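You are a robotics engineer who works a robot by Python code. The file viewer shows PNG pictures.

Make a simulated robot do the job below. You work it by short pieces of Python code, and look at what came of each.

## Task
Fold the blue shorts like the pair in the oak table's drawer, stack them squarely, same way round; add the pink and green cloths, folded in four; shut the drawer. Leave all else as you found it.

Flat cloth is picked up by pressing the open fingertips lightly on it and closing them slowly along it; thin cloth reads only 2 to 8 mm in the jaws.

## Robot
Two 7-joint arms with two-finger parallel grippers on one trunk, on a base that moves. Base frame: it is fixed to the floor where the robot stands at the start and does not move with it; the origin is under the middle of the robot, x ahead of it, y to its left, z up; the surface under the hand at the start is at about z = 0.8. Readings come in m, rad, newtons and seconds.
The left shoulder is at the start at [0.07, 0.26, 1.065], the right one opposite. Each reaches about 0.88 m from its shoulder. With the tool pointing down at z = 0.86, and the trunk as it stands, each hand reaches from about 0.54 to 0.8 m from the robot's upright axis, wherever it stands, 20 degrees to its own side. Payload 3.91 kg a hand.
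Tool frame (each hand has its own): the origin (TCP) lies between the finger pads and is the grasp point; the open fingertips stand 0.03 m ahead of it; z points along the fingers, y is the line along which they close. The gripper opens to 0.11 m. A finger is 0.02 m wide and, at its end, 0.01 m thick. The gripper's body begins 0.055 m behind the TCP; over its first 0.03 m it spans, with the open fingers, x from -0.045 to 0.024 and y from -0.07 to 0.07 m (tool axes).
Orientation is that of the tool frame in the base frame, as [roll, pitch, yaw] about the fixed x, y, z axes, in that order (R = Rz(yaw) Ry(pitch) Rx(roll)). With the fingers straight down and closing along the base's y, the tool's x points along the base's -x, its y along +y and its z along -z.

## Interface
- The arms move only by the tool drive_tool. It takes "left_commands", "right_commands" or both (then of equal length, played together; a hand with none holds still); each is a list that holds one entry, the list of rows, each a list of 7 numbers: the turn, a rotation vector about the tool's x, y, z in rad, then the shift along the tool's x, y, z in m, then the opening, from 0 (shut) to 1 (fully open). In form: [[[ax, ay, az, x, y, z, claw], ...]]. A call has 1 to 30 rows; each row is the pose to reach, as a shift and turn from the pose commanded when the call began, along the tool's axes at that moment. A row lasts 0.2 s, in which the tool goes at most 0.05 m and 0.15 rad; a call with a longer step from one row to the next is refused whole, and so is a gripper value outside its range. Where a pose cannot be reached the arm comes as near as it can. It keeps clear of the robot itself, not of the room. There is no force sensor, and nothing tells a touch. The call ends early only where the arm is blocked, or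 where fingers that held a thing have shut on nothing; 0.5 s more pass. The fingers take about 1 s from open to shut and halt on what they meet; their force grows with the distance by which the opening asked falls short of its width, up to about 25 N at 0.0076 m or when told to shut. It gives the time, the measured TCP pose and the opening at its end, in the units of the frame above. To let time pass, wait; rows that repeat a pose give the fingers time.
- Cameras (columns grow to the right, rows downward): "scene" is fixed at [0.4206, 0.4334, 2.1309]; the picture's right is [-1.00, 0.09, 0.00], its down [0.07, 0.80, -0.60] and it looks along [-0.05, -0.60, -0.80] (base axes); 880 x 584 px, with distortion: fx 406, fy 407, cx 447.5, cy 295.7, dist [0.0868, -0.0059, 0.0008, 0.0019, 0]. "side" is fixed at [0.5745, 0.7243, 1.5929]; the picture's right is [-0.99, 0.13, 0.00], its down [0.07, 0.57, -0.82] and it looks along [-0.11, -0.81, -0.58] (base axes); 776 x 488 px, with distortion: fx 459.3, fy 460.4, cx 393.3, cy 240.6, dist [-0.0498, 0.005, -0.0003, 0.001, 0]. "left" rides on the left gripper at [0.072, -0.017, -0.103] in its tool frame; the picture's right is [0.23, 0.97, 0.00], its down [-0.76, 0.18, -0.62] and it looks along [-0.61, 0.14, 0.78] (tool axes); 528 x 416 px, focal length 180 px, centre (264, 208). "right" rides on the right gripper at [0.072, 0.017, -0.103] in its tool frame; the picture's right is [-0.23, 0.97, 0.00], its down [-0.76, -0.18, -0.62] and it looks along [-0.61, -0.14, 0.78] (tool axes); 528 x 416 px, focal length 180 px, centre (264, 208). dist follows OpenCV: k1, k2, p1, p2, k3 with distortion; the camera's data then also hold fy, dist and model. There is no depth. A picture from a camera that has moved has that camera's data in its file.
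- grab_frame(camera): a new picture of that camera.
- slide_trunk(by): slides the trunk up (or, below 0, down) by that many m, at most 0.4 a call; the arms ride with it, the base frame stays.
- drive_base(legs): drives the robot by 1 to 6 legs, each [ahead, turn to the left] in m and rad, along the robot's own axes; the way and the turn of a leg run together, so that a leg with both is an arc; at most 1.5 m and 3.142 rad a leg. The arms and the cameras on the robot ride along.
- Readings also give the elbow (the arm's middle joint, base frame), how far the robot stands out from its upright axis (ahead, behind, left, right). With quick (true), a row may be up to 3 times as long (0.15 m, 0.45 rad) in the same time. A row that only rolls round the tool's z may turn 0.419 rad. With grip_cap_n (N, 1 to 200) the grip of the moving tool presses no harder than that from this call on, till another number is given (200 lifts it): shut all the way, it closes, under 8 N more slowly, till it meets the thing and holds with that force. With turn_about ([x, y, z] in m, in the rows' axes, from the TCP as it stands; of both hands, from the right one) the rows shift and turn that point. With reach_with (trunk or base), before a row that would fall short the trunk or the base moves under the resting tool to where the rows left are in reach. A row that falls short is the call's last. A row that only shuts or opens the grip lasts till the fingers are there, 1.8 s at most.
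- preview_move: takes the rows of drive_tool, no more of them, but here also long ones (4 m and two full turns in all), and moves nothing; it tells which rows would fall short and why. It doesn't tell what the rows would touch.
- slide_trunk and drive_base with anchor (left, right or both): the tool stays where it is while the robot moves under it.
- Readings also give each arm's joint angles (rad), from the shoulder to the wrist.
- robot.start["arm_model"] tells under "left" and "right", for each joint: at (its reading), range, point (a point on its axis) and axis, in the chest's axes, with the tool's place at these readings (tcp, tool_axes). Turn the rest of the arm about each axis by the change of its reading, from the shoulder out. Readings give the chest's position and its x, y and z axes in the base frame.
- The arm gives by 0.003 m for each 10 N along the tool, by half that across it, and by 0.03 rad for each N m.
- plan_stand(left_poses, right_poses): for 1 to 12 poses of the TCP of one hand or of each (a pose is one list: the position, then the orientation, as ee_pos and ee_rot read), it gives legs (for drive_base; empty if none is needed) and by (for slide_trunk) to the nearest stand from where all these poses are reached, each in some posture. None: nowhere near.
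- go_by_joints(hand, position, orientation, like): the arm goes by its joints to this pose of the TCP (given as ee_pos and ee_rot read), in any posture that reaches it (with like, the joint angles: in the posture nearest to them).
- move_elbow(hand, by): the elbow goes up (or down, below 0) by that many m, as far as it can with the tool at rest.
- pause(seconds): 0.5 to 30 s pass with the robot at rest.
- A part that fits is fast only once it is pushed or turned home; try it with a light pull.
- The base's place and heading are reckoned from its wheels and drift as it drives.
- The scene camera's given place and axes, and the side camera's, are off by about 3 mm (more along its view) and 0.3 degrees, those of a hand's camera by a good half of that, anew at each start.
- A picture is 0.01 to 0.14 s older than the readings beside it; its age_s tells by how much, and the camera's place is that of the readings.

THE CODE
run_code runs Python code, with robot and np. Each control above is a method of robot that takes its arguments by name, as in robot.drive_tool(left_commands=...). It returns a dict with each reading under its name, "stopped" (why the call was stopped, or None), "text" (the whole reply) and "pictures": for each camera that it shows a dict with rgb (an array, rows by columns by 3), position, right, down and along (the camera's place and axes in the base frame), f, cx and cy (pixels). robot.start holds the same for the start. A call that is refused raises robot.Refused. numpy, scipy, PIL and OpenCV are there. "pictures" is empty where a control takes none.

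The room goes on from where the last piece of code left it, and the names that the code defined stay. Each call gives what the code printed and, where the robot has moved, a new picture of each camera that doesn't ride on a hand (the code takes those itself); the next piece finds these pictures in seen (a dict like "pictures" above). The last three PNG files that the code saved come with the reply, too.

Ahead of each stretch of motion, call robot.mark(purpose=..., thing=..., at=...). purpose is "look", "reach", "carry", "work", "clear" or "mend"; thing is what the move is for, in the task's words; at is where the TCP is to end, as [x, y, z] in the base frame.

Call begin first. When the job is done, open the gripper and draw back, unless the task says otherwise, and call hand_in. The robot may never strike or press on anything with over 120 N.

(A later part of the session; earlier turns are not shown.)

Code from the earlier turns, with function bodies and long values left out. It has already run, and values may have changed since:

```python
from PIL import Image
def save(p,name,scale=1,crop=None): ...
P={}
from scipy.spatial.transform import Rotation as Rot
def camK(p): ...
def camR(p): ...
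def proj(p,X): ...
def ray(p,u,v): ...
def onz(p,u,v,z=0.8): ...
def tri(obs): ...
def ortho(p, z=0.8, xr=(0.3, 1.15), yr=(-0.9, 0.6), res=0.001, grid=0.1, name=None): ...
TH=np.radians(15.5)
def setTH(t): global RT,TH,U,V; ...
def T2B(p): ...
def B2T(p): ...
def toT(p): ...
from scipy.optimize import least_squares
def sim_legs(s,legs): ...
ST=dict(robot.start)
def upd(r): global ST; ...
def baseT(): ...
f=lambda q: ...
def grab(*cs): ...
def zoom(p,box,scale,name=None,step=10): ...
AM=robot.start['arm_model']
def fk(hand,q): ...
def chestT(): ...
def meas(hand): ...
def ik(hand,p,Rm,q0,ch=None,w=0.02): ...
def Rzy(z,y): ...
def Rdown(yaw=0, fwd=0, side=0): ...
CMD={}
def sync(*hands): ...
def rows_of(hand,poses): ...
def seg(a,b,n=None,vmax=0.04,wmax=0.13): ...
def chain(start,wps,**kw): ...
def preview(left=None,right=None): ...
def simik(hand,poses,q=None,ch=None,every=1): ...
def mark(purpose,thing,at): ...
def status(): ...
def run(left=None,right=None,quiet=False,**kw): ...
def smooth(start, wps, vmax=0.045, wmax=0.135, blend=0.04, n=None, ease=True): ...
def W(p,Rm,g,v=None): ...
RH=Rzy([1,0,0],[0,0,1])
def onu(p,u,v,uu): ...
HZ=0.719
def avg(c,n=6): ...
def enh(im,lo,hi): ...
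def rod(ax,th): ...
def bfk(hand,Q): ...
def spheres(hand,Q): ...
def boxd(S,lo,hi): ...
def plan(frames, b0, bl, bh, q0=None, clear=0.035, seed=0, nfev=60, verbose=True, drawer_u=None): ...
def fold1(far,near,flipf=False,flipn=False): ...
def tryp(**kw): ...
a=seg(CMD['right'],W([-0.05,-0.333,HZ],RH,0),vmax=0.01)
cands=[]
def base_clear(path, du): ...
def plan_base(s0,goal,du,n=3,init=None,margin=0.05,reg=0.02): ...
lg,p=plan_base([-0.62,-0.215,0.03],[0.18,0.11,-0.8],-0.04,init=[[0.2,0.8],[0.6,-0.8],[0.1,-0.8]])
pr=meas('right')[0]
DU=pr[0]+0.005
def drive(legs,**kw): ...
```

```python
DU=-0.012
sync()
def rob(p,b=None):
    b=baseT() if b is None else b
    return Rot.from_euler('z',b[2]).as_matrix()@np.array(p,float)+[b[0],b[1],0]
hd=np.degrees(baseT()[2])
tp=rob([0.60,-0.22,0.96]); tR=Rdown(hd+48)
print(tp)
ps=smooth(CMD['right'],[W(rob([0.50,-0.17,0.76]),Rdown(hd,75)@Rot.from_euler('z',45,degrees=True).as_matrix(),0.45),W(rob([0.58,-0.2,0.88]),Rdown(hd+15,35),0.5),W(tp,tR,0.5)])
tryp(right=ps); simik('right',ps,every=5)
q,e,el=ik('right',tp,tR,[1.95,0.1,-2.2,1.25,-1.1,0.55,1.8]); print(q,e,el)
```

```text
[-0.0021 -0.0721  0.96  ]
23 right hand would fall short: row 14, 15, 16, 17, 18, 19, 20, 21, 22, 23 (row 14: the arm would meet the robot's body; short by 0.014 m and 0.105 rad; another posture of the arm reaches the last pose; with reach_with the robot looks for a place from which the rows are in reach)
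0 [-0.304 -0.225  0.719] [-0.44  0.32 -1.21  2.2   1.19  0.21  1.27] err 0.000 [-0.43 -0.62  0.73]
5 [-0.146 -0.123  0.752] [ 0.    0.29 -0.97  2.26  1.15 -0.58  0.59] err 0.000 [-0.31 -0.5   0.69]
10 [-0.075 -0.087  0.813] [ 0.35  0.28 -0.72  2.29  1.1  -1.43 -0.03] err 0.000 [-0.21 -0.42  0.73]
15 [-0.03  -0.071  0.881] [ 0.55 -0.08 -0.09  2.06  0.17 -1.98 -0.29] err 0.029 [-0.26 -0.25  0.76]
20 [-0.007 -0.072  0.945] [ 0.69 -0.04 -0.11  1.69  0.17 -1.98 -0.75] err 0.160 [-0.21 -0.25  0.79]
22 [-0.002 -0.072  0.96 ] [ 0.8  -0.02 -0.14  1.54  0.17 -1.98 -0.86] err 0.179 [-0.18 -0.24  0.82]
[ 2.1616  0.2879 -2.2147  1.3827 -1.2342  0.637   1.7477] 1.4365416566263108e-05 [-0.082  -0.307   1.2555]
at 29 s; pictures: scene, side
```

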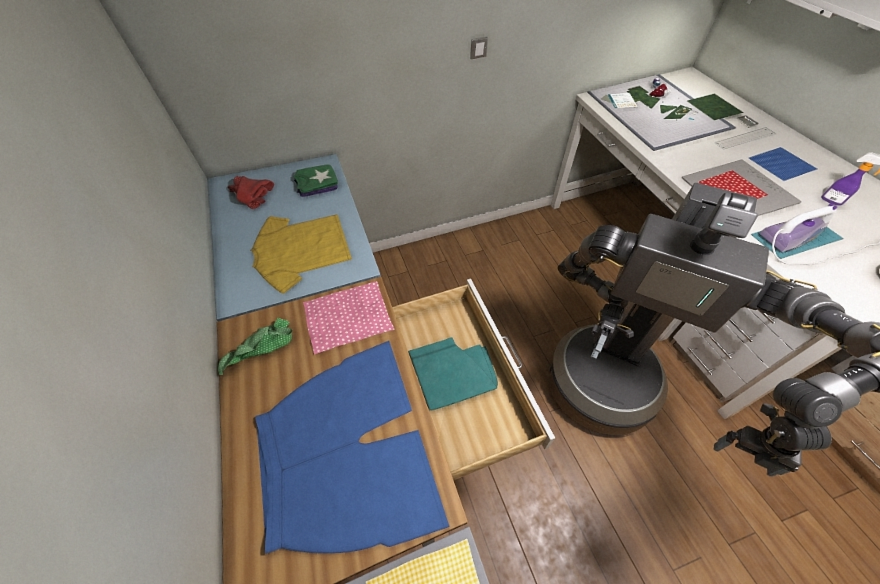

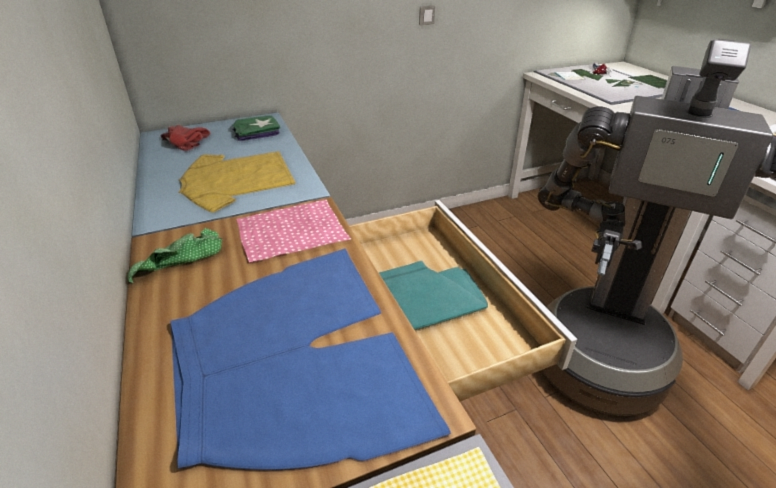

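```python
def jcheck(hand,q1,n=11):
    q0=np.array(ST[hand+'_joint angles']); cp,cR=chestT(); m=1
    for t in np.linspace(0,1,n):
        p,Rm,Sx,r=spheres(hand,q0+(q1-q0)*t); Sw=Sx@cR.T+cp
        d=min((boxd(Sw,[DU-0.01,-0.7,0.66],[0.45,0.03,0.775])-r).min(),(boxd(Sw,[0.4,-2,0.6],[1.1,2,0.8])-r).min()); m=min(m,d)
        print(np.round(cR@p+cp,3),'clear %.3f'%d)
    return m
def goj(hand,p,Rm,q):
    r=upd(robot.go_by_joints(hand=hand,position=T2B(p).tolist(),orientation=Rot.from_matrix(RT@Rm).as_euler('xyz').tolist(),like=[float(x) for x in q]))
    CMD[hand]=[np.array(p,float),Rm,CMD[hand][2]]
    if r['stopped']: print(r['text'][:400]); sync(hand)
    status(); return r
if jcheck('right',q)>0.06:
    mark('reach','the blue shorts',tp)
    goj('right',tp,tR,q)
lg,p=plan_base(baseT(),[0.18,0.11,-0.9],DU,init=[[0.4,0.3],[0.6,-1.0],[0.2,-0.9]])
print((p[:,1]+0.63*np.sin(p[:,2]+0.42)).max())
```

```text
[-0.311 -0.23   0.717] clear 0.275
[-0.341 -0.128  0.77 ] clear 0.280
[-0.391 -0.062  0.811] clear 0.210
[-0.444 -0.027  0.825] clear 0.142
[-0.475 -0.013  0.807] clear 0.079
[-0.468 -0.008  0.769] clear 0.036
[-0.414 -0.005  0.733] clear 0.066
[-0.319 -0.004  0.723] clear 0.100
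[-0.202 -0.008  0.757] clear 0.072
[-0.088 -0.029  0.839] clear 0.075
[-0.002 -0.072  0.96 ] clear 0.175
legs [[0.464, 0.32], [0.261, -0.799], [0.312, -1.138]] end [ 0.18  0.11 -0.9 ] clear col 0.044 legs 0.025 max heading 1.04
0.7081460531814519
at 29 s; pictures: none, as the robot has not moved
```

```python
def envd(Sw,r):
    return np.minimum(np.minimum(boxd(Sw,[DU+0.036,-0.695,0.66],[0.45,0.028,0.775]),boxd(Sw,[DU-0.007,-0.41,0.71],[0.45,-0.255,0.73])),boxd(Sw,[0.4,-2,0.6],[1.1,2,0.8]))-r
def jcheck(hand,q1,n=11):
    q0=np.array(ST[hand+'_joint angles']); cp,cR=chestT(); m=1
    for t in np.linspace(0,1,n):
        p,Rm,Sx,r=spheres(hand,q0+(q1-q0)*t); Sw=Sx@cR.T+cp; d=envd(Sw,r); m=min(m,d.min())
        print(np.round(cR@p+cp,3),'clear %.3f'%d.min(),d.argmin(),np.round(Sw[d.argmin()],3))
    return m
jcheck('right',q)
for q0 in ([2.2,0.0,-2.45,1.3,-1.0,0.7,1.8],):
    q2,e,el=ik('right',tp,tR,q0); print(q2,e); jcheck('right',q2)
```

```text
[-0.311 -0.23   0.717] clear 0.279 13 [-0.322 -0.239  0.717]
[-0.341 -0.128  0.77 ] clear 0.314 11 [-0.366 -0.188  0.708]
[-0.391 -0.062  0.811] clear 0.227 4 [-0.297 -0.498  0.696]
[-0.444 -0.027  0.825] clear 0.147 4 [-0.229 -0.437  0.715]
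[-0.475 -0.013  0.807] clear 0.085 4 [-0.166 -0.381  0.757]
[-0.468 -0.008  0.769] clear 0.064 4 [-0.113 -0.334  0.818]
[-0.414 -0.005  0.733] clear 0.090 4 [-0.074 -0.299  0.895]
[-0.319 -0.004  0.723] clear 0.140 7 [-0.134 -0.08   0.89 ]
[-0.202 -0.008  0.757] clear 0.117 11 [-0.129  0.009  0.808]
[-0.088 -0.029  0.839] clear 0.103 11 [-0.031 -0.014  0.907]
[-0.002 -0.072  0.96 ] clear 0.177 13 [-0.002 -0.072  0.975]
[ 2.2439  0.237  -2.408   1.4358 -1.0102  0.7288  1.8571] 1.8422293351897328e-06
[-0.311 -0.23   0.717] clear 0.279 13 [-0.322 -0.239  0.717]
[-0.342 -0.129  0.774] clear 0.312 4 [-0.366 -0.557  0.7  ]
[-0.395 -0.065  0.821] clear 0.224 4 [-0.296 -0.491  0.696]
[-0.451 -0.033  0.84 ] clear 0.144 4 [-0.227 -0.427  0.716]
[-0.488 -0.024  0.825] clear 0.084 4 [-0.164 -0.369  0.761]
[-0.486 -0.023  0.785] clear 0.069 4 [-0.112 -0.321  0.826]
[-0.435 -0.021  0.744] clear 0.100 4 [-0.074 -0.285  0.907]
[-0.34  -0.018  0.727] clear 0.147 7 [-0.146 -0.084  0.884]
[-0.219 -0.019  0.755] clear 0.130 8 [-0.105 -0.033  0.907]
[-0.097 -0.033  0.836] clear 0.102 11 [-0.039 -0.016  0.902]
[-0.002 -0.072  0.96 ] clear 0.177 13 [-0.002 -0.072  0.975]
at 29 s; pictures: none, as the robot has not moved
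```

```python
mark('reach','the blue shorts',tp)
r=goj('right',tp,tR,q)
if not r['stopped'] and meas('right')[0][2]>0.94:
    lg,p=plan_base(baseT(),[0.17,0.115,-0.9],DU,init=[[0.4,0.3],[0.3,-0.8],[0.3,-1.1]],margin=0.06)
    mark('reach','the blue shorts',rob([0.60,-0.22,0.96],p[-1]))
    # the last leg is driven from where the first ones really land
    drive(lg[:2])
grab()
```

```text
left p=[-0.3312  0.273   0.98  ] dp=[ 0.0006  0.0006 -0.0005] drot=[-0.001  0.002  0.   ] open=0.1100 q=[ 2.24  0.39 -2.23  1.5  -1.25  0.64  2.57]
right p=[-0.0013 -0.0718  0.9603] dp=[0.0008 0.0003 0.0003] drot=[0.    0.002 0.002] open=0.0443 q=[ 2.17  0.29 -2.22  1.39 -1.23  0.64  1.75]
t=34.4 base=[-0.599 -0.301  0.719] chest z=1.065 stopped=None
legs [[0.424, 0.588], [0.226, -0.907], [0.448, -1.301]] end [ 0.17   0.115 -0.9  ] clear col 0.050 legs 0.035 max heading 1.31
left p=[0.1897 0.6957 0.9797] dp=[-0.0018  0.0057 -0.0008] drot=[-0.     0.002  0.005] open=0.1100 q=[ 2.24  0.39 -2.23  1.5  -1.25  0.64  2.57]
right p=[0.4039 0.2691 0.9592] dp=[ 0.0002  0.0061 -0.0008] drot=[0.001 0.003 0.007] open=0.0443 q=[ 2.16  0.29 -2.22  1.38 -1.23  0.64  1.74]
t=39.7 base=[-0.234  0.222  0.417] chest z=1.065 stopped=None
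at 40 s; pictures: scene, side
```

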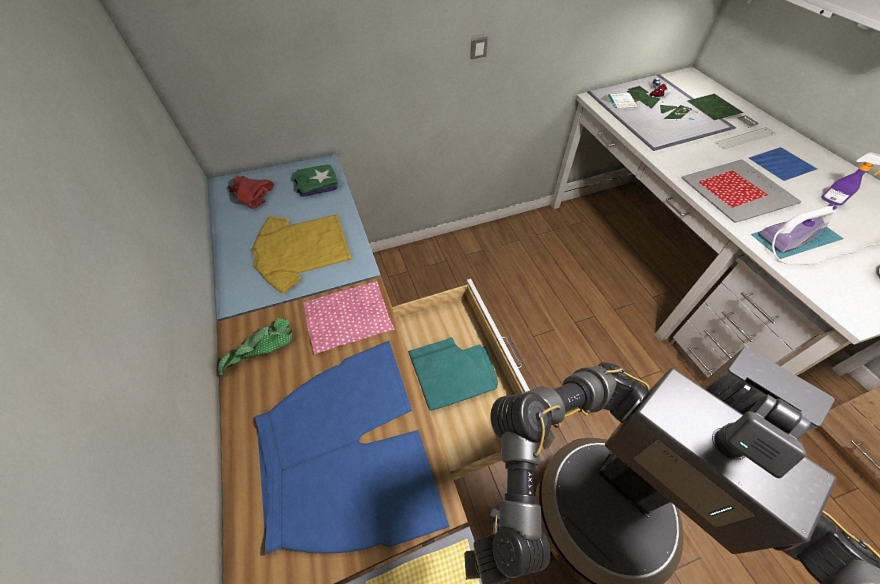

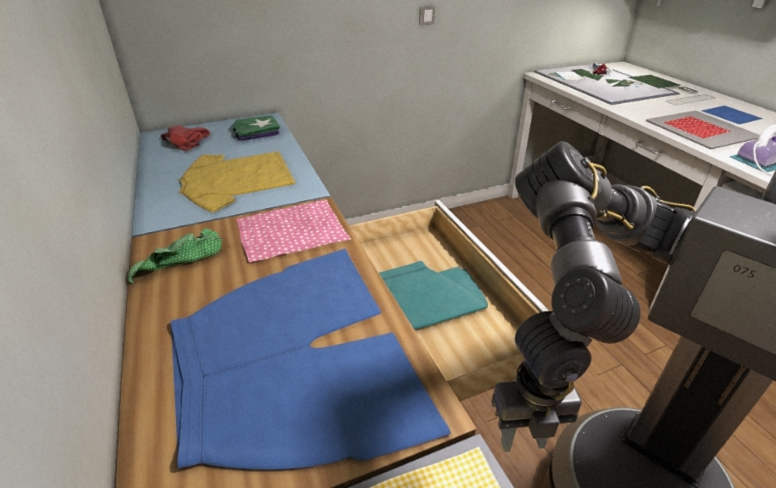

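```python
RF=RT.copy(); OFF=np.zeros(3); DTH=0.0
def T2B(p): return RT@(np.array(p,float)-OFF)
def B2T(p): return RT.T@np.array(p,float)+OFF
def baseT():
    x,y,h=ST['robot x, y, heading']; p=B2T([x,y,0]); return np.array([p[0],p[1],h-TH+DTH])
def toT(p):
    q=dict(p)
    if 'dist' in p and p['f']>300:
        for k in ['position','right','down','along']: q[k]=RF.T@np.array(p[k])
    else:
        q['position']=B2T(p['position'])
        for k in ['right','down','along']: q[k]=RT.T@np.array(p[k])
    return q
def correct(seen_pts,true_pts,rot=True):
    # shifts the table frame of the robot-borne readings so that seen points fall on the true ones
    global RT,OFF,DTH
    A=np.array(seen_pts,float)[:,:2];B=np.array(true_pts,float)[:,:2]; a=A-A.mean(0);b=B-B.mean(0)
    th=np.arctan2((a[:,0]*b[:,1]-a[:,1]*b[:,0]).sum(),(a*b).sum()) if rot and len(A)>1 else 0.
    dR=Rot.from_euler('z',th).as_matrix(); t=np.r_[B.mean(0),0]-dR@np.r_[A.mean(0),0]
    print('turn %.4f shift at points'%th,np.round(B.mean(0)-A.mean(0),4),'resid',np.round(A@dR[:2,:2].T+t[:2]-B,4).tolist())
    RT=RT@dR.T; OFF=dR@OFF+t; DTH+=th
    for h in CMD: CMD[h][0]=dR@CMD[h][0]+t; CMD[h][1]=dR@CMD[h][1]
a=ortho(toT(P['right']),xr=(0.2,1.0),yr=(-0.3,0.5),grid=0.05); b=ortho(toT(P['side']),xr=(0.2,1.0),yr=(-0.3,0.5),grid=0.05)
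Image.fromarray(np.hstack([a,b])).save('o1.png'); zoom(P['right'],(0,0,528,416),2,'right.png',20);
```

```text
at 40 s; pictures: o1.png, right.png
```

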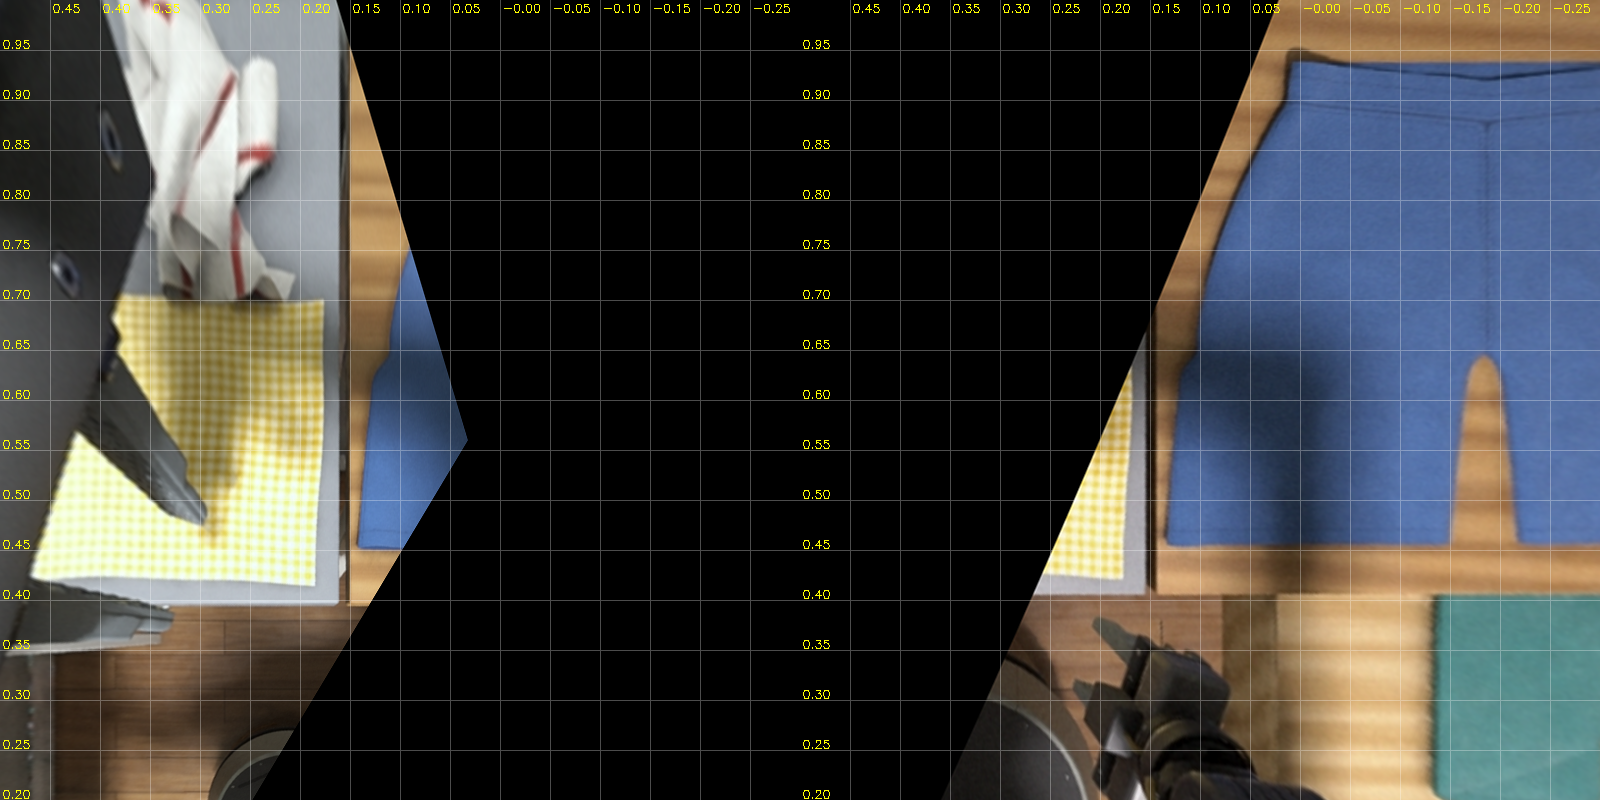

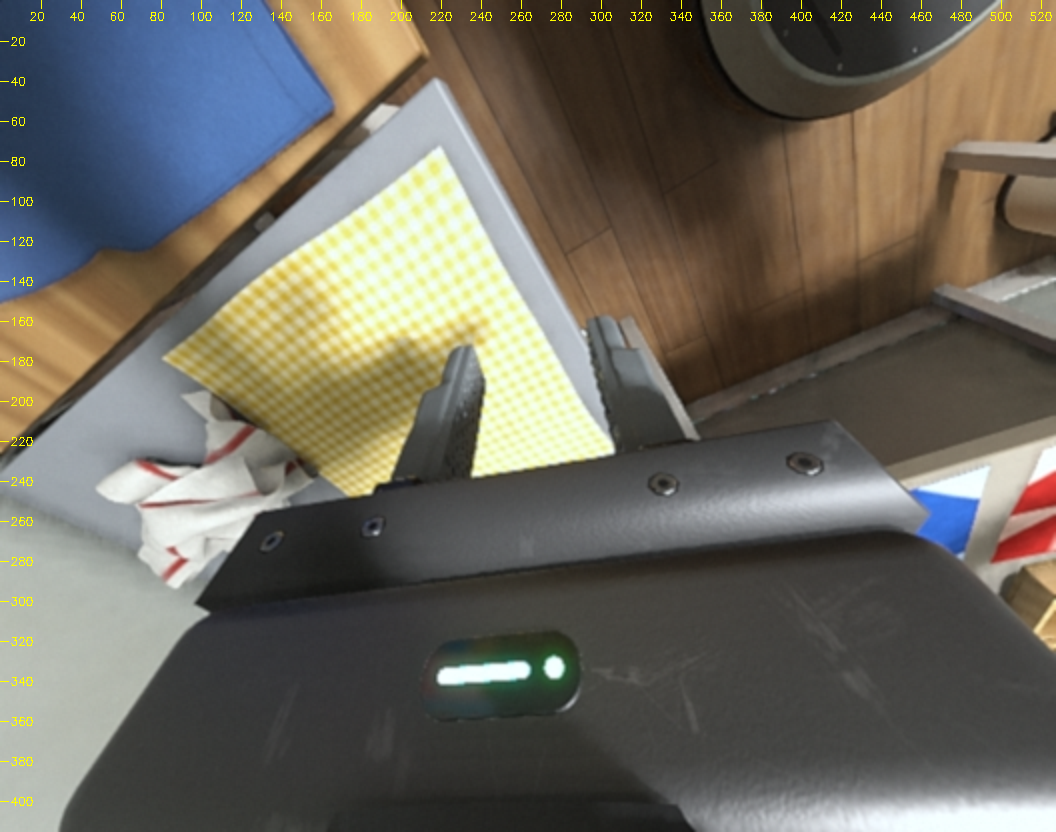

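```python
correct([[0.452,0.1425],[0.396,0.150]],[[0.454,0.133],[0.401,0.143]],rot=False)
lg,p=plan_base(baseT(),[0.175,0.11,-0.9],DU,init=[[0.1,-0.6],[0.35,-0.7]],margin=0.05)
mark('reach','the blue shorts',rob([0.60,-0.22,0.96],p[-1]))
drive(lg)
grab()
a=ortho(toT(P['right']),xr=(0.3,1.1),yr=(-0.85,0.2),grid=0.05,name='o1.png'); b=ortho(toT(P['left']),xr=(0.3,1.1),yr=(-0.85,0.2),grid=0.05,name='o2.png')
```

```text
turn 0.0000 shift at points [ 0.0035 -0.0082] resid [[0.0015, 0.0013], [-0.0015, -0.0012]]
legs [[0.178, -0.541], [0.272, -0.776]] end [ 0.175  0.11  -0.9  ] clear col 0.044 legs 0.030 max heading 0.41
left p=[ 0.7316 -0.1946  0.9801] dp=[-0.0002  0.0065 -0.0004] drot=[ 0.    -0.001  0.006] open=0.1100 q=[ 2.24  0.39 -2.23  1.5  -1.26  0.63  2.57]
right p=[ 0.3662 -0.5019  0.9599] dp=[ 0.0015  0.0034 -0.0001] drot=[ 0.002 -0.     0.01 ] open=0.0443 q=[ 2.16  0.29 -2.21  1.38 -1.24  0.64  1.74]
t=44.3 base=[ 0.179  0.106 -0.923] chest z=1.065 stopped=None
at 44 s; pictures: scene, side, o1.png, o2.png
```

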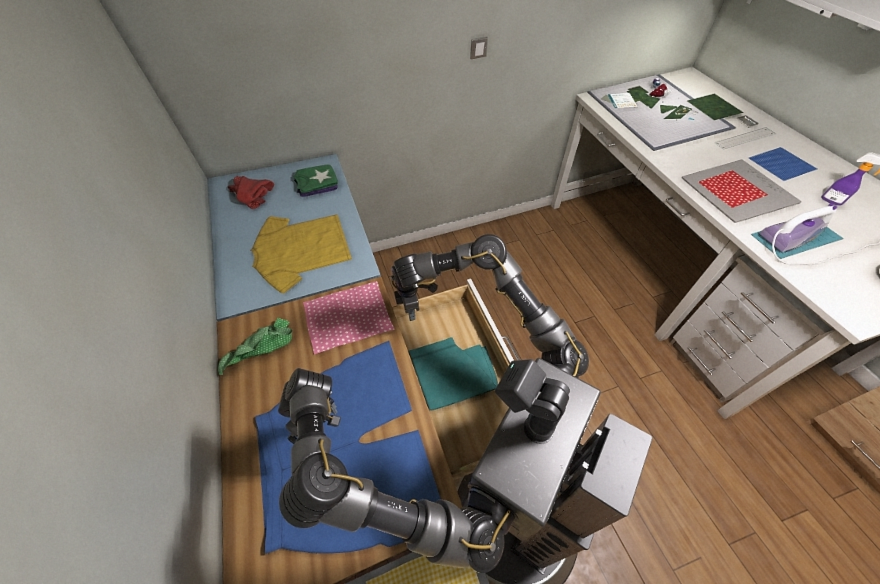

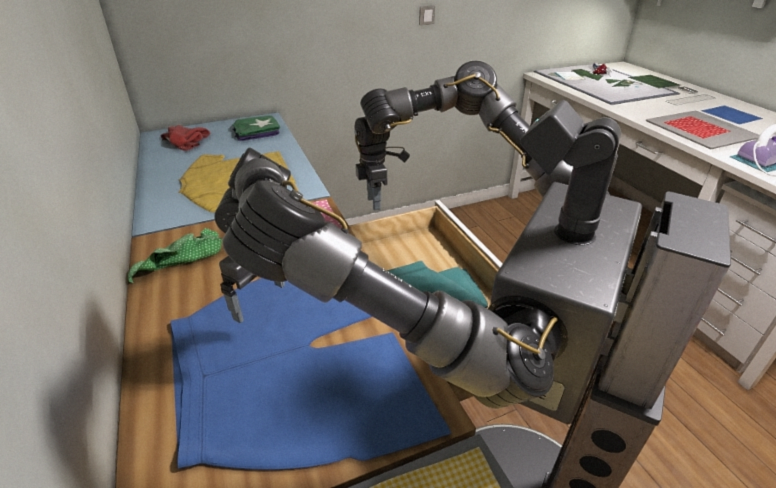

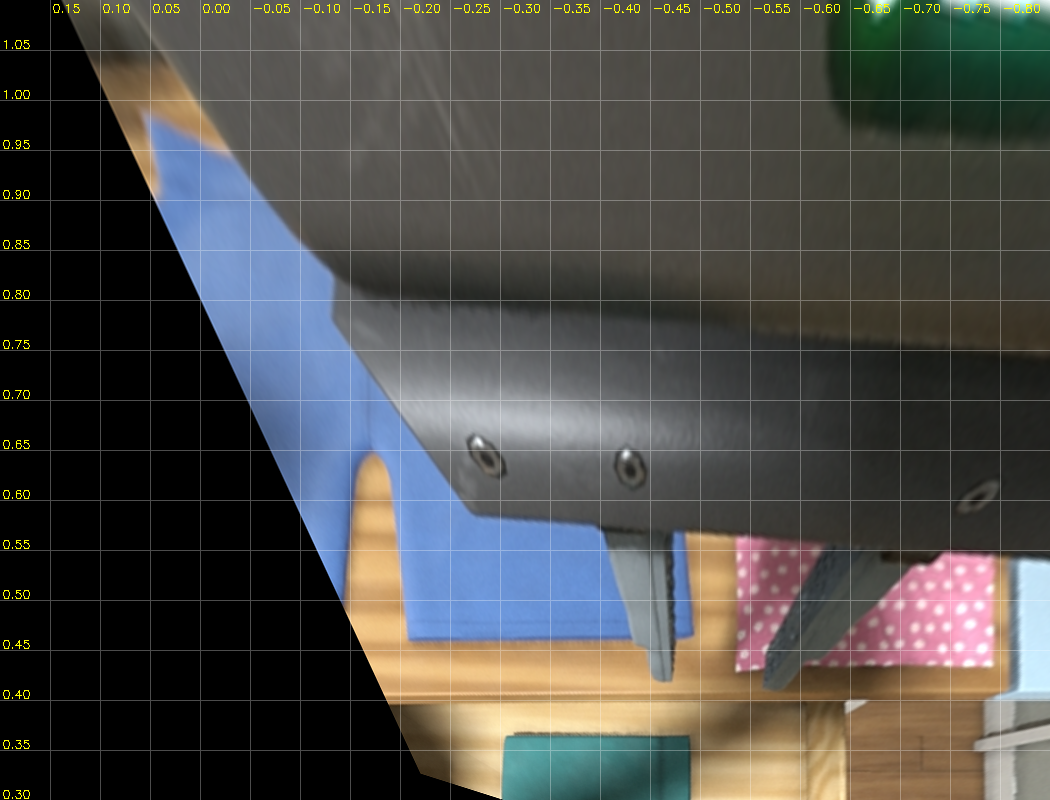

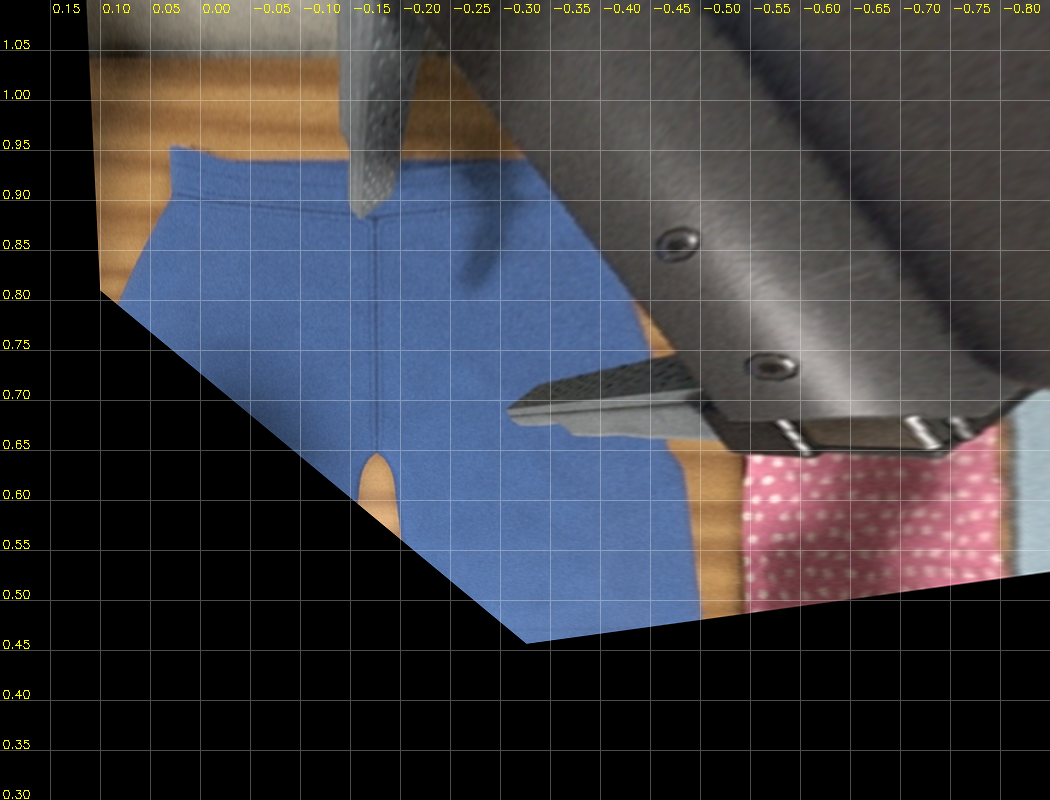

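```python
correct([[0.460,-0.209],[0.464,-0.493],[0.647,-0.176],[0.882,-0.175]],[[0.453,-0.220],[0.453,-0.506],[0.641,-0.185],[0.875,-0.186]])
sync(); b=baseT(); print(b)
FL=np.diag([-1,-1,1.])
VC=-0.186
def f1(angs,endside=0,flip=True):
    fr=[]
    for ad in angs:
        a=np.radians(ad)
        w=[3,0.35,0.8] if ad==0 else ([1.5,0.35,0.5] if ad==180 else [0.35,0.35,0.4])
        sd=endside if ad==180 else 0
        fr.append({'left':(np.array([0.912,VC-0.165*np.cos(a),0.805+0.14*np.sin(a)]),Rdown(0,20,sd)@(FL if flip else np.eye(3)),w),
                   'right':(np.array([0.475,VC-0.275*np.cos(a),0.803+0.245*np.sin(a)]),Rdown(0,0,sd),w)})
    return fr
qf={'left':np.array(AM['left']['at'])-[0,0,0,0,0,0,np.pi],'right':np.array(ST['right_joint angles'])}
bb=np.r_[b,1.065]
print('start'); plan(f1([0,45,90]),bb,bb-1e-4,bb+1e-4,q0=qf,nfev=80)
print('end here'); plan(f1([90,135,180]),bb,bb-1e-4,bb+1e-4,q0=qf,nfev=80)
print('end free'); plan(f1([90,135,180],-15),[0.05,0.25,-0.8,1.08],[-0.3,0.1,-1.3,1.06],[0.18,0.45,0.2,1.3],q0=qf,nfev=100);
```

```text
turn -0.0033 shift at points [-0.0078 -0.011 ] resid [[-0.0006, 0.0005], [0.0025, 0.0025], [-0.0015, -0.0021], [-0.0005, -0.0009]]
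[ 0.1727  0.0964 -0.9259]
start
cost 0.021 base [ 0.173  0.096 -0.926  1.065] arm gap [0.154 0.204 0.172]
  left 0 err 0.001 z [ 0.67 -0.03 -0.74] y [-0.06 -1.   -0.01] q [ 1.63 -0.05 -2.47  0.45 -1.12  0.08 -0.04]
  left 1 err 0.000 z [ 0.4  -0.08 -0.91] y [-0.03 -1.    0.07] q [ 1.91  0.15 -2.4   0.68 -1.19  0.41 -0.09]
  left 2 err 0.000 z [ 0.31  0.04 -0.95] y [ 0.01 -1.   -0.04] q [ 2.13  0.39 -2.39  1.07 -1.33  0.4  -0.09]
  right 0 err 0.000 z [ 0.01 -0.   -1.  ] y [ 0.  1. -0.] q [ 1.88  0.02 -2.19  1.16 -1.11  0.51  1.82]
  right 1 err 0.000 z [ 0.03 -0.01 -1.  ] y [ 0.01  1.   -0.01] q [ 2.21 -0.   -2.02  1.32 -1.29  0.7   1.95]
  right 2 err 0.000 z [-0.02  0.01 -1.  ] y [-0.01  1.    0.01] q [ 2.39 -0.18 -1.7   1.47 -1.37  0.85  2.31]
end here
cost 0.295 base [ 0.173  0.096 -0.926  1.065] arm gap [0.195 0.069 0.115]
  left 0 err 0.000 z [ 0.37 -0.04 -0.93] y [-0.01 -1.    0.04] q [ 2.18  0.46 -2.39  1.26 -1.23  0.29  0.04]
  left 1 err 0.000 z [ 0.33  0.01 -0.94] y [ 0.   -1.   -0.01] q [ 2.27  0.74 -2.43  1.6  -1.26  0.15  0.08]
  left 2 err 0.000 z [ 0.32  0.   -0.95] y [-0. -1. -0.] q [ 2.15  0.9  -2.46  1.74 -1.13 -0.05  0.09]
  right 0 err 0.000 z [ 0.07 -0.   -1.  ] y [ 0.02  1.   -0.  ] q [ 2.38 -0.11 -1.66  1.59 -1.29  0.75  2.46]
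  right 1 err 0.000 z [ 0.12  0.24 -0.96] y [-0.1   0.97  0.23] q [ 2.17 -0.3  -1.4   1.79 -1.09  0.49  2.9 ]
  right 2 err 0.006 z [ 0.44  0.52 -0.73] y [-0.77  0.64 -0.01] q [ 1.36 -0.3  -1.57  2.09 -1.03 -0.51  1.93]
end free
cost 0.030 base [ 0.18   0.33  -0.857  1.06 ] arm gap [0.183 0.138 0.144]
  left 0 err 0.000 z [ 0.5  -0.42 -0.75] y [-0.19 -0.9   0.38] q [ 1.87 -0.03 -2.47  0.51 -0.79  0.38  0.08]
  left 1 err 0.000 z [ 0.41 -0.13 -0.9 ] y [-0.05 -0.99  0.13] q [ 1.95  0.08 -2.47  0.74 -1.05  0.46  0.02]
  left 2 err 0.000 z [ 0.29 -0.26 -0.92] y [-0.09 -0.97  0.24] q [ 1.89  0.39 -2.35  1.15 -0.83  0.21  0.1 ]
  right 0 err 0.000 z [ 0.1  -0.05 -0.99] y [ 0.03  1.   -0.05] q [ 2.33  0.12 -2.05  1.28 -1.37  0.74  1.83]
  right 1 err 0.000 z [-0.01 -0.01 -1.  ] y [-0.01  1.   -0.01] q [ 2.21 -0.01 -1.69  1.7  -1.36  0.62  2.44]
  right 2 err 0.000 z [ 0.13 -0.21 -0.97] y [-0.05  0.97 -0.22] q [ 1.91 -0.3  -1.76  1.97 -1.37  0.02  2.9 ]
at 44 s; pictures: none, as the robot has not moved
```

```python
for leg in ([-0.15,0],[-0.22,0],[-0.28,0],[-0.2,-0.25],[-0.26,-0.25],[-0.2,0.25],[-0.26,-0.45]):
    e=sim_legs(b,[leg])[-1]; bb=np.r_[e,1.065]; print('leg',leg)
    plan(f1([110,145,180],-5),bb,bb-1e-4,bb+1e-4,q0=qf,nfev=100)
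```

```text
leg [-0.15, 0]
cost 0.078 base [ 0.083  0.216 -0.926  1.065] arm gap [0.095 0.093 0.152]
  left 0 err 0.000 z [ 0.44 -0.13 -0.89] y [-0.05 -0.99  0.12] q [ 1.92  0.28 -2.43  0.55 -1.13  0.43 -0.3 ]
  left 1 err 0.000 z [ 0.36 -0.02 -0.93] y [-0.01 -1.    0.02] q [ 1.94  0.45 -2.39  0.8  -1.18  0.35 -0.28]
  left 2 err 0.000 z [ 0.31 -0.09 -0.95] y [-0.03 -1.    0.08] q [ 1.87  0.63 -2.32  1.   -1.04  0.22 -0.23]
  right 0 err 0.000 z [ 0.14 -0.01 -0.99] y [ 0.02  1.   -0.  ] q [ 2.31 -0.29 -1.79  1.18 -1.31  0.74  2.2 ]
  right 1 err 0.000 z [ 0.22  0.18 -0.96] y [-0.04  0.98  0.18] q [ 2.01 -0.3  -1.5   1.51 -1.23  0.34  2.57]
  right 2 err 0.001 z [ 0.67  0.13 -0.73] y [-0.3   0.95 -0.11] q [ 1.41 -0.3  -1.55  1.95 -1.28 -0.78  2.35]
leg [-0.22, 0]
cost 0.065 base [ 0.041  0.272 -0.926  1.065] arm gap [0.118 0.082 0.131]
  left 0 err 0.000 z [ 0.56 -0.32 -0.77] y [-0.15 -0.95  0.28] q [ 1.86  0.29 -2.47  0.51 -0.81  0.34 -0.19]
  left 1 err 0.000 z [ 0.46 -0.15 -0.87] y [-0.06 -0.99  0.14] q [ 1.84  0.35 -2.47  0.54 -0.97  0.41 -0.28]
  left 2 err 0.000 z [ 0.41 -0.09 -0.91] y [-0.03 -1.    0.09] q [ 1.72  0.39 -2.47  0.54 -0.93  0.41 -0.27]
  right 0 err 0.000 z [ 0.24 -0.01 -0.97] y [ 0.01  1.   -0.  ] q [ 2.25 -0.3  -1.89  0.98 -1.24  0.73  2.06]
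  right 1 err 0.000 z [ 0.26  0.14 -0.95] y [-0.03  0.99  0.14] q [ 2.01 -0.3  -1.58  1.32 -1.22  0.36  2.38]
  right 2 err 0.001 z [ 0.58  0.03 -0.81] y [-0.17  0.98 -0.08] q [ 1.53 -0.3  -1.57  1.71 -1.22 -0.56  2.35]
leg [-0.28, 0]
cost 0.103 base [ 0.004  0.32  -0.926  1.065] arm gap [0.153 0.084 0.105]
  left 0 err 0.001 z [ 0.66 -0.49 -0.57] y [-0.28 -0.87  0.42] q [ 1.76  0.3  -2.47  0.45 -0.49  0.18 -0.13]
  left 1 err 0.000 z [ 0.59 -0.3  -0.75] y [-0.15 -0.95  0.27] q [ 1.78  0.36 -2.47  0.5  -0.71  0.28 -0.21]
  left 2 err 0.000 z [ 0.67 -0.13 -0.73] y [-0.1  -0.99  0.08] q [ 1.63  0.31 -2.47  0.47 -0.79  0.1  -0.23]
  right 0 err 0.000 z [ 0.34 -0.01 -0.94] y [ 0.01  1.   -0.01] q [ 2.21 -0.3  -2.03  0.87 -1.05  0.76  2.05]
  right 1 err 0.000 z [ 0.33  0.12 -0.94] y [-0.03  0.99  0.12] q [ 2.   -0.3  -1.68  1.17 -1.14  0.38  2.25]
  right 2 err 0.000 z [ 0.54 -0.01 -0.84] y [-0.1   0.99 -0.08] q [ 1.57 -0.3  -1.6   1.49 -1.16 -0.43  2.24]
leg [-0.2, -0.25]
cost 0.104 base [ 0.074  0.27  -1.176  1.065] arm gap [0.134 0.114 0.14 ]
  left 0 err 0.000 z [ 0.43 -0.11 -0.9 ] y [-0.04 -0.99  0.1 ] q [ 1.98  0.54 -2.47  0.6  -1.19  0.37 -0.32]
  left 1 err 0.000 z [ 0.35 -0.01 -0.94] y [-0.   -1.    0.01] q [ 2.04  0.73 -2.46  0.88 -1.23  0.28 -0.28]
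  left 2 err 0.000 z [ 0.31 -0.09 -0.95] y [-0.03 -1.    0.08] q [ 1.98  0.92 -2.42  1.1  -1.06  0.16 -0.21]
  right 0 err 0.000 z [ 0.42  0.05 -0.9 ] y [-0.    1.    0.05] q [ 2.23 -0.3  -1.74  1.18 -0.96  0.58  2.18]
  right 1 err 0.000 z [ 0.48  0.27 -0.84] y [-0.1   0.96  0.25] q [ 1.93 -0.3  -1.54  1.52 -0.92  0.21  2.37]
  right 2 err 0.001 z [ 0.79  0.05 -0.61] y [-0.16  0.98 -0.12] q [ 1.21 -0.3  -1.54  1.84 -0.93 -0.89  1.81]
leg [-0.26, -0.25]
cost 0.107 base [ 0.044  0.322 -1.176  1.065] arm gap [0.141 0.109 0.158]
  left 0 err 0.000 z [ 0.52 -0.25 -0.82] y [-0.11 -0.97  0.22] q [ 1.92  0.52 -2.47  0.52 -0.97  0.33 -0.27]
  left 1 err 0.000 z [ 0.42 -0.09 -0.91] y [-0.03 -1.    0.08] q [ 1.89  0.6  -2.47  0.55 -1.12  0.38 -0.35]
  left 2 err 0.000 z [ 0.33 -0.09 -0.94] y [-0.03 -1.    0.08] q [ 1.8   0.7  -2.42  0.65 -1.02  0.37 -0.32]
  right 0 err 0.000 z [ 0.52  0.02 -0.85] y [0.   1.   0.02] q [ 2.16 -0.3  -1.78  1.05 -0.9   0.52  2.07]
  right 1 err 0.000 z [ 0.53  0.21 -0.82] y [-0.08  0.98  0.2 ] q [ 1.91 -0.3  -1.57  1.37 -0.92  0.2   2.22]
  right 2 err 0.001 z [ 0.75  0.03 -0.66] y [-0.13  0.99 -0.1 ] q [ 1.33 -0.3  -1.55  1.66 -0.9  -0.7   1.82]
leg [-0.2, 0.25]
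cost 0.060 base [ 0.034  0.24  -0.676  1.065] arm gap [0.122 0.047 0.06 ]
  left 0 err 0.001 z [ 0.64 -0.44 -0.62] y [-0.24 -0.89  0.38] q [ 1.78  0.07 -2.47  0.47 -0.54  0.24 -0.11]
  left 1 err 0.000 z [ 0.56 -0.26 -0.78] y [-0.12 -0.96  0.24] q [ 1.78  0.13 -2.47  0.51 -0.73  0.34 -0.2 ]
  left 2 err 0.000 z [ 0.62 -0.11 -0.78] y [-0.07 -0.99  0.09] q [ 1.65  0.1  -2.47  0.49 -0.8   0.18 -0.23]
  right 0 err 0.000 z [ 0.09 -0.01 -1.  ] y [ 0.01  1.   -0.01] q [ 2.28 -0.13 -1.95  1.16 -1.37  0.77  2.18]
  right 1 err 0.000 z [ 0.06  0.01 -1.  ] y [-0.    1.    0.01] q [ 2.1  -0.28 -1.72  1.3  -1.37  0.53  2.5 ]
  right 2 err 0.000 z [ 0.31 -0.02 -0.95] y [-0.08  1.   -0.05] q [ 1.71 -0.3  -1.65  1.61 -1.37 -0.17  2.72]
leg [-0.26, -0.45]
cost 0.165 base [ 0.068  0.332 -1.376  1.065] arm gap [0.159 0.13  0.153]
  left 0 err 0.000 z [ 0.45 -0.13 -0.88] y [-0.05 -0.99  0.12] q [ 2.01  0.73 -2.46  0.55 -1.21  0.29 -0.38]
  left 1 err 0.000 z [ 0.35 -0.02 -0.93] y [-0.   -1.    0.02] q [ 2.06  0.9  -2.45  0.77 -1.29  0.22 -0.36]
  left 2 err 0.000 z [ 0.31 -0.09 -0.95] y [-0.03 -1.    0.08] q [ 2.02  1.1  -2.4   1.   -1.13  0.12 -0.29]
  right 0 err 0.000 z [ 0.71  0.02 -0.71] y [-0.01  1.    0.02] q [ 2.05 -0.3  -1.66  1.18 -0.7   0.31  2.02]
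  right 1 err 0.001 z [ 0.73  0.25 -0.64] y [-0.13  0.97  0.22] q [ 1.77 -0.3  -1.55  1.5  -0.67  0.04  2.07]
  right 2 err 0.001 z [ 0.86  0.02 -0.52] y [-0.09  0.99 -0.11] q [ 1.1  -0.3  -1.55  1.69 -0.59 -0.74  1.34]
at 44 s; pictures: none, as the robot has not moved
```

```python
def TP(tip,Rm,g,v=None): return W(np.array(tip,float)-0.03*Rm[:,2],Rm,g,v)
def tip(hand,cmd=False):
    p,Rm=(CMD[hand][:2] if cmd else meas(hand)); return p+0.03*Rm[:,2]
def both(wl,wr,**kw):
    a=smooth(CMD['left'],wl,**kw); b_=smooth(CMD['right'],wr,**kw); n=max(len(a),len(b_))
    return smooth(CMD['left'],wl,n=n,**kw),smooth(CMD['right'],wr,n=n,**kw)
RL=Rdown(-4,43)@FL; RR=Rdown(0,0); G=0.045/0.11
pl,pr=both([TP([0.88,-0.32,0.90],Rdown(-4,32)@FL@Rot.from_euler('z',-25,degrees=True).as_matrix(),0.5),TP([0.918,-0.3665,0.835],RL,G)],[TP([0.465,-0.486,0.88],RR,G),TP([0.473,-0.4845,0.825],RR,G)])
print(np.round([Rot.from_matrix(CMD['left'][1].T@x[1]).as_rotvec() for x in pl[::4]],2))
ok=tryp(left=pl+[TP([0.922,-0.3665,0.804],RL,G)],right=pr+[TP([0.473,-0.4845,0.798],RR,G)])
if ok:
    mark('reach','the blue shorts',[0.473,-0.4845,0.83])
    run(left=pl,right=pr); grab()
    a=zoom(P['left'],(130,60,400,280),3,None,20); b_=zoom(P['right'],(130,60,400,280),3,None,20); Image.fromarray(np.hstack([a,b_])).save('a.png')
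    a=ortho(toT(P['left']),xr=(0.82,1.0),yr=(-0.46,-0.28),res=0.00025,grid=0.02); b_=ortho(toT(P['right']),xr=(0.38,0.56),yr=(-0.58,-0.40),res=0.00025,grid=0.02)
    Image.fromarray(np.hstack([a[:720,:720],b_[:720,:720]])).save('o1.png')
```

```text
[[-0.01  0.    0.03]
 [-0.18  0.04  0.51]
 [-0.35  0.07  1.  ]
 [-0.52  0.11  1.49]
 [-0.72  0.24  1.95]]
21 left hand would fall short: row 19, 20, 21 (row 19: joint 3 at its end (1 is at the shoulder); short by 0.019 m and 0.105 rad; another posture of the arm reaches the last pose; with reach_with the robot looks for a place from which the rows are in reach)
at 44 s; pictures: scene, side
```

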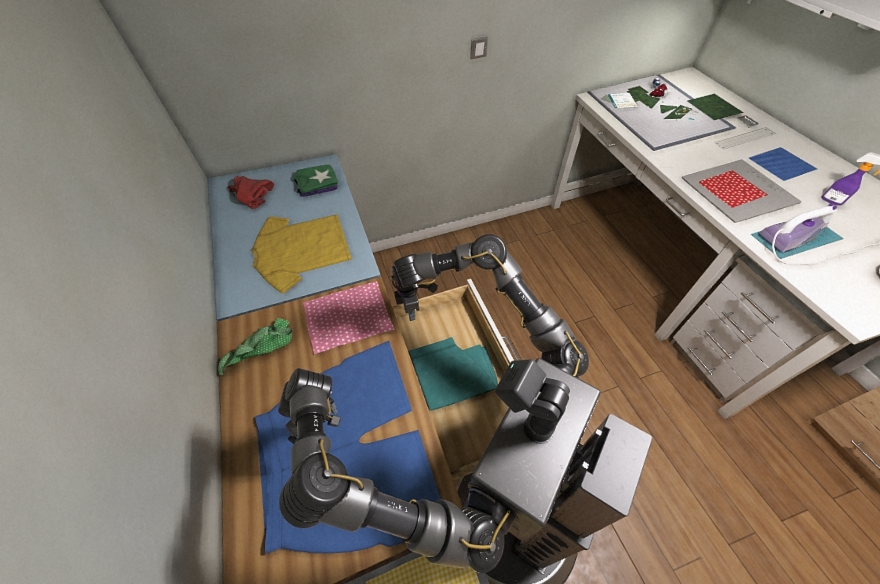

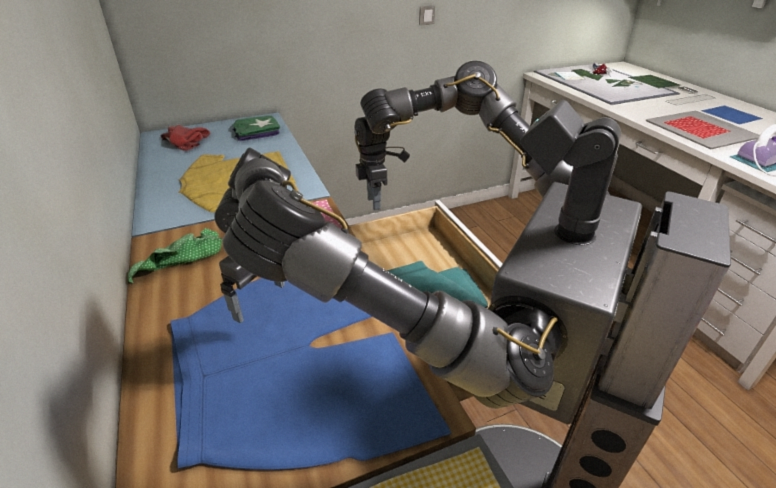

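```python
for yaw,fw in [(-10,43),(-15,43),(-20,40),(-4,48),(-10,46),(-25,38),(-30,35)]:
    RL=Rdown(yaw,fw)@FL
    pl=smooth(CMD['left'],[TP([0.87,-0.32,0.90],Rdown(yaw,fw-8)@FL@Rot.from_euler('z',-25,degrees=True).as_matrix(),0.5),TP([0.916,-0.3665,0.835],RL,G)])
    print(yaw,fw,end=' '); tryp(left=pl+[TP([0.918,-0.3665,0.804],RL,G)])
    q,e,el=ik('left',*TP([0.918,-0.3665,0.804],RL,G)[:2],[1.63,-0.05,-2.3,0.5,-1.12,0.08,-0.04]); print('   ',np.round(q,2),round(e,4))
```

```text
-10 43 22 every row is in reach
    [ 1.62 -0.03 -2.42  0.43 -1.03  0.05 -0.16] 0.0001
-15 43 22 every row is in reach
    [ 1.68  0.06 -2.36  0.64 -0.98 -0.06 -0.17] 0.0
-20 40 23 every row is in reach
    [ 1.7   0.12 -2.33  0.7  -0.94 -0.03 -0.25] 0.0
-4 48 21 left hand would fall short: row 21 (row 21: joint 3 at its end (1 is at the shoulder); short by 0.021 m and 0.0 rad; another posture of the arm reaches the last pose; with reach_with the robot looks for a place from which the rows are in reach)
    [ 1.49 -0.16 -2.54  0.1  -1.09  0.11 -0.16] 0.006
-10 46 22 every row is in reach
    [ 1.63 -0.01 -2.4   0.52 -1.03 -0.06 -0.11] 0.0001
-25 38 23 every row is in reach
    [ 1.72  0.16 -2.33  0.76 -0.89 -0.   -0.32] 0.0
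-30 35 24 every row is in reach
    [ 1.73  0.18 -2.33  0.75 -0.85  0.08 -0.42] 0.0
at 44 s; pictures: scene, side
```

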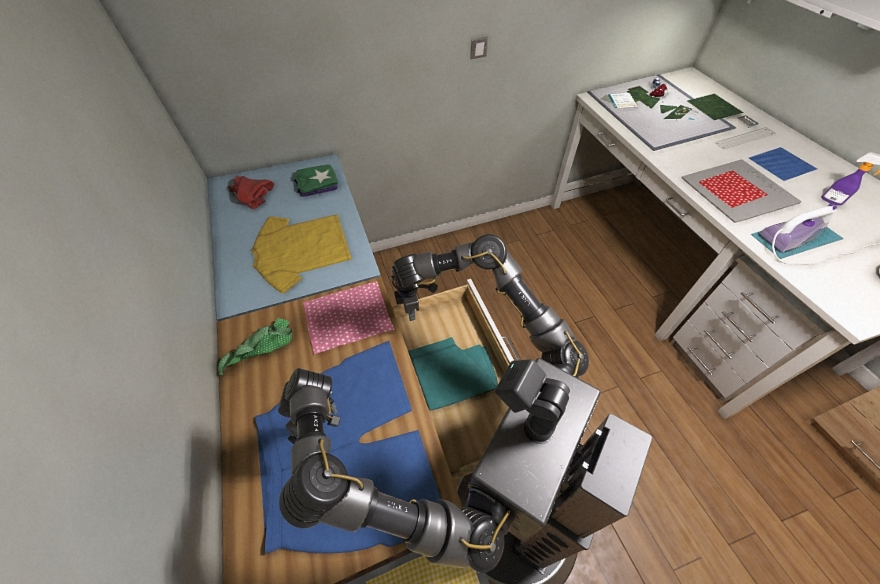

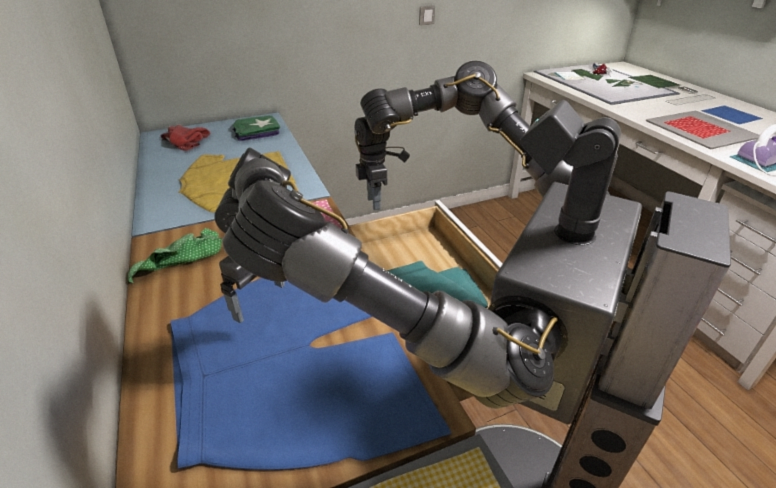

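```python
RL=Rdown(-20,38)@FL
pl,pr=both([TP([0.87,-0.32,0.90],Rdown(-20,30)@FL@Rot.from_euler('z',-25,degrees=True).as_matrix(),0.5),TP([0.916,-0.369,0.835],RL,G)],[TP([0.465,-0.486,0.88],RR,G),TP([0.473,-0.4845,0.825],RR,G)])
ok=tryp(left=pl+[TP([0.9195,-0.371,0.804],RL,G)],right=pr+[TP([0.473,-0.4845,0.798],RR,G)])
def hands(name='a.png',box=(130,60,400,280),sc=3):
    a=zoom(P['left'],box,sc,None,20); b_=zoom(P['right'],box,sc,None,20); Image.fromarray(np.hstack([a,b_])).save(name)
def local(cam,c,h=0.09,z=0.8,px=720,grid=0.02):
    return ortho(toT(P[cam]),z=z,xr=(c[0]-h,c[0]+h),yr=(c[1]-h,c[1]+h),res=2*h/px,grid=grid)[:px,:px]
def side_by(name,*ims): Image.fromarray(np.hstack(ims)).save(name)
if ok:
    mark('reach','the blue shorts',[0.473,-0.4845,0.83])
    run(left=pl,right=pr); grab(); hands()
    side_by('o1.png',local('left',(0.91,-0.37)),local('right',(0.47,-0.49)))
```

```text
23 every row is in reach
left p=[ 0.8989 -0.3631  0.8586] dp=[ 0.0002 -0.0004 -0.    ] drot=[-0.001  0.006  0.003] open=0.0450 q=[ 1.71  0.11 -2.2   0.6  -1.04 -0.01 -0.39]
right p=[ 0.4734 -0.4852  0.8544] dp=[ 0.0004 -0.0007 -0.0006] drot=[0.006 0.002 0.002] open=0.0443 q=[ 1.9  -0.02 -2.27  1.02 -1.12  0.65  1.71]
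t=49.0 base=[ 0.173  0.096 -0.926] chest z=1.065 stopped=None
at 49 s; pictures: scene, side, a.png, o1.png
```

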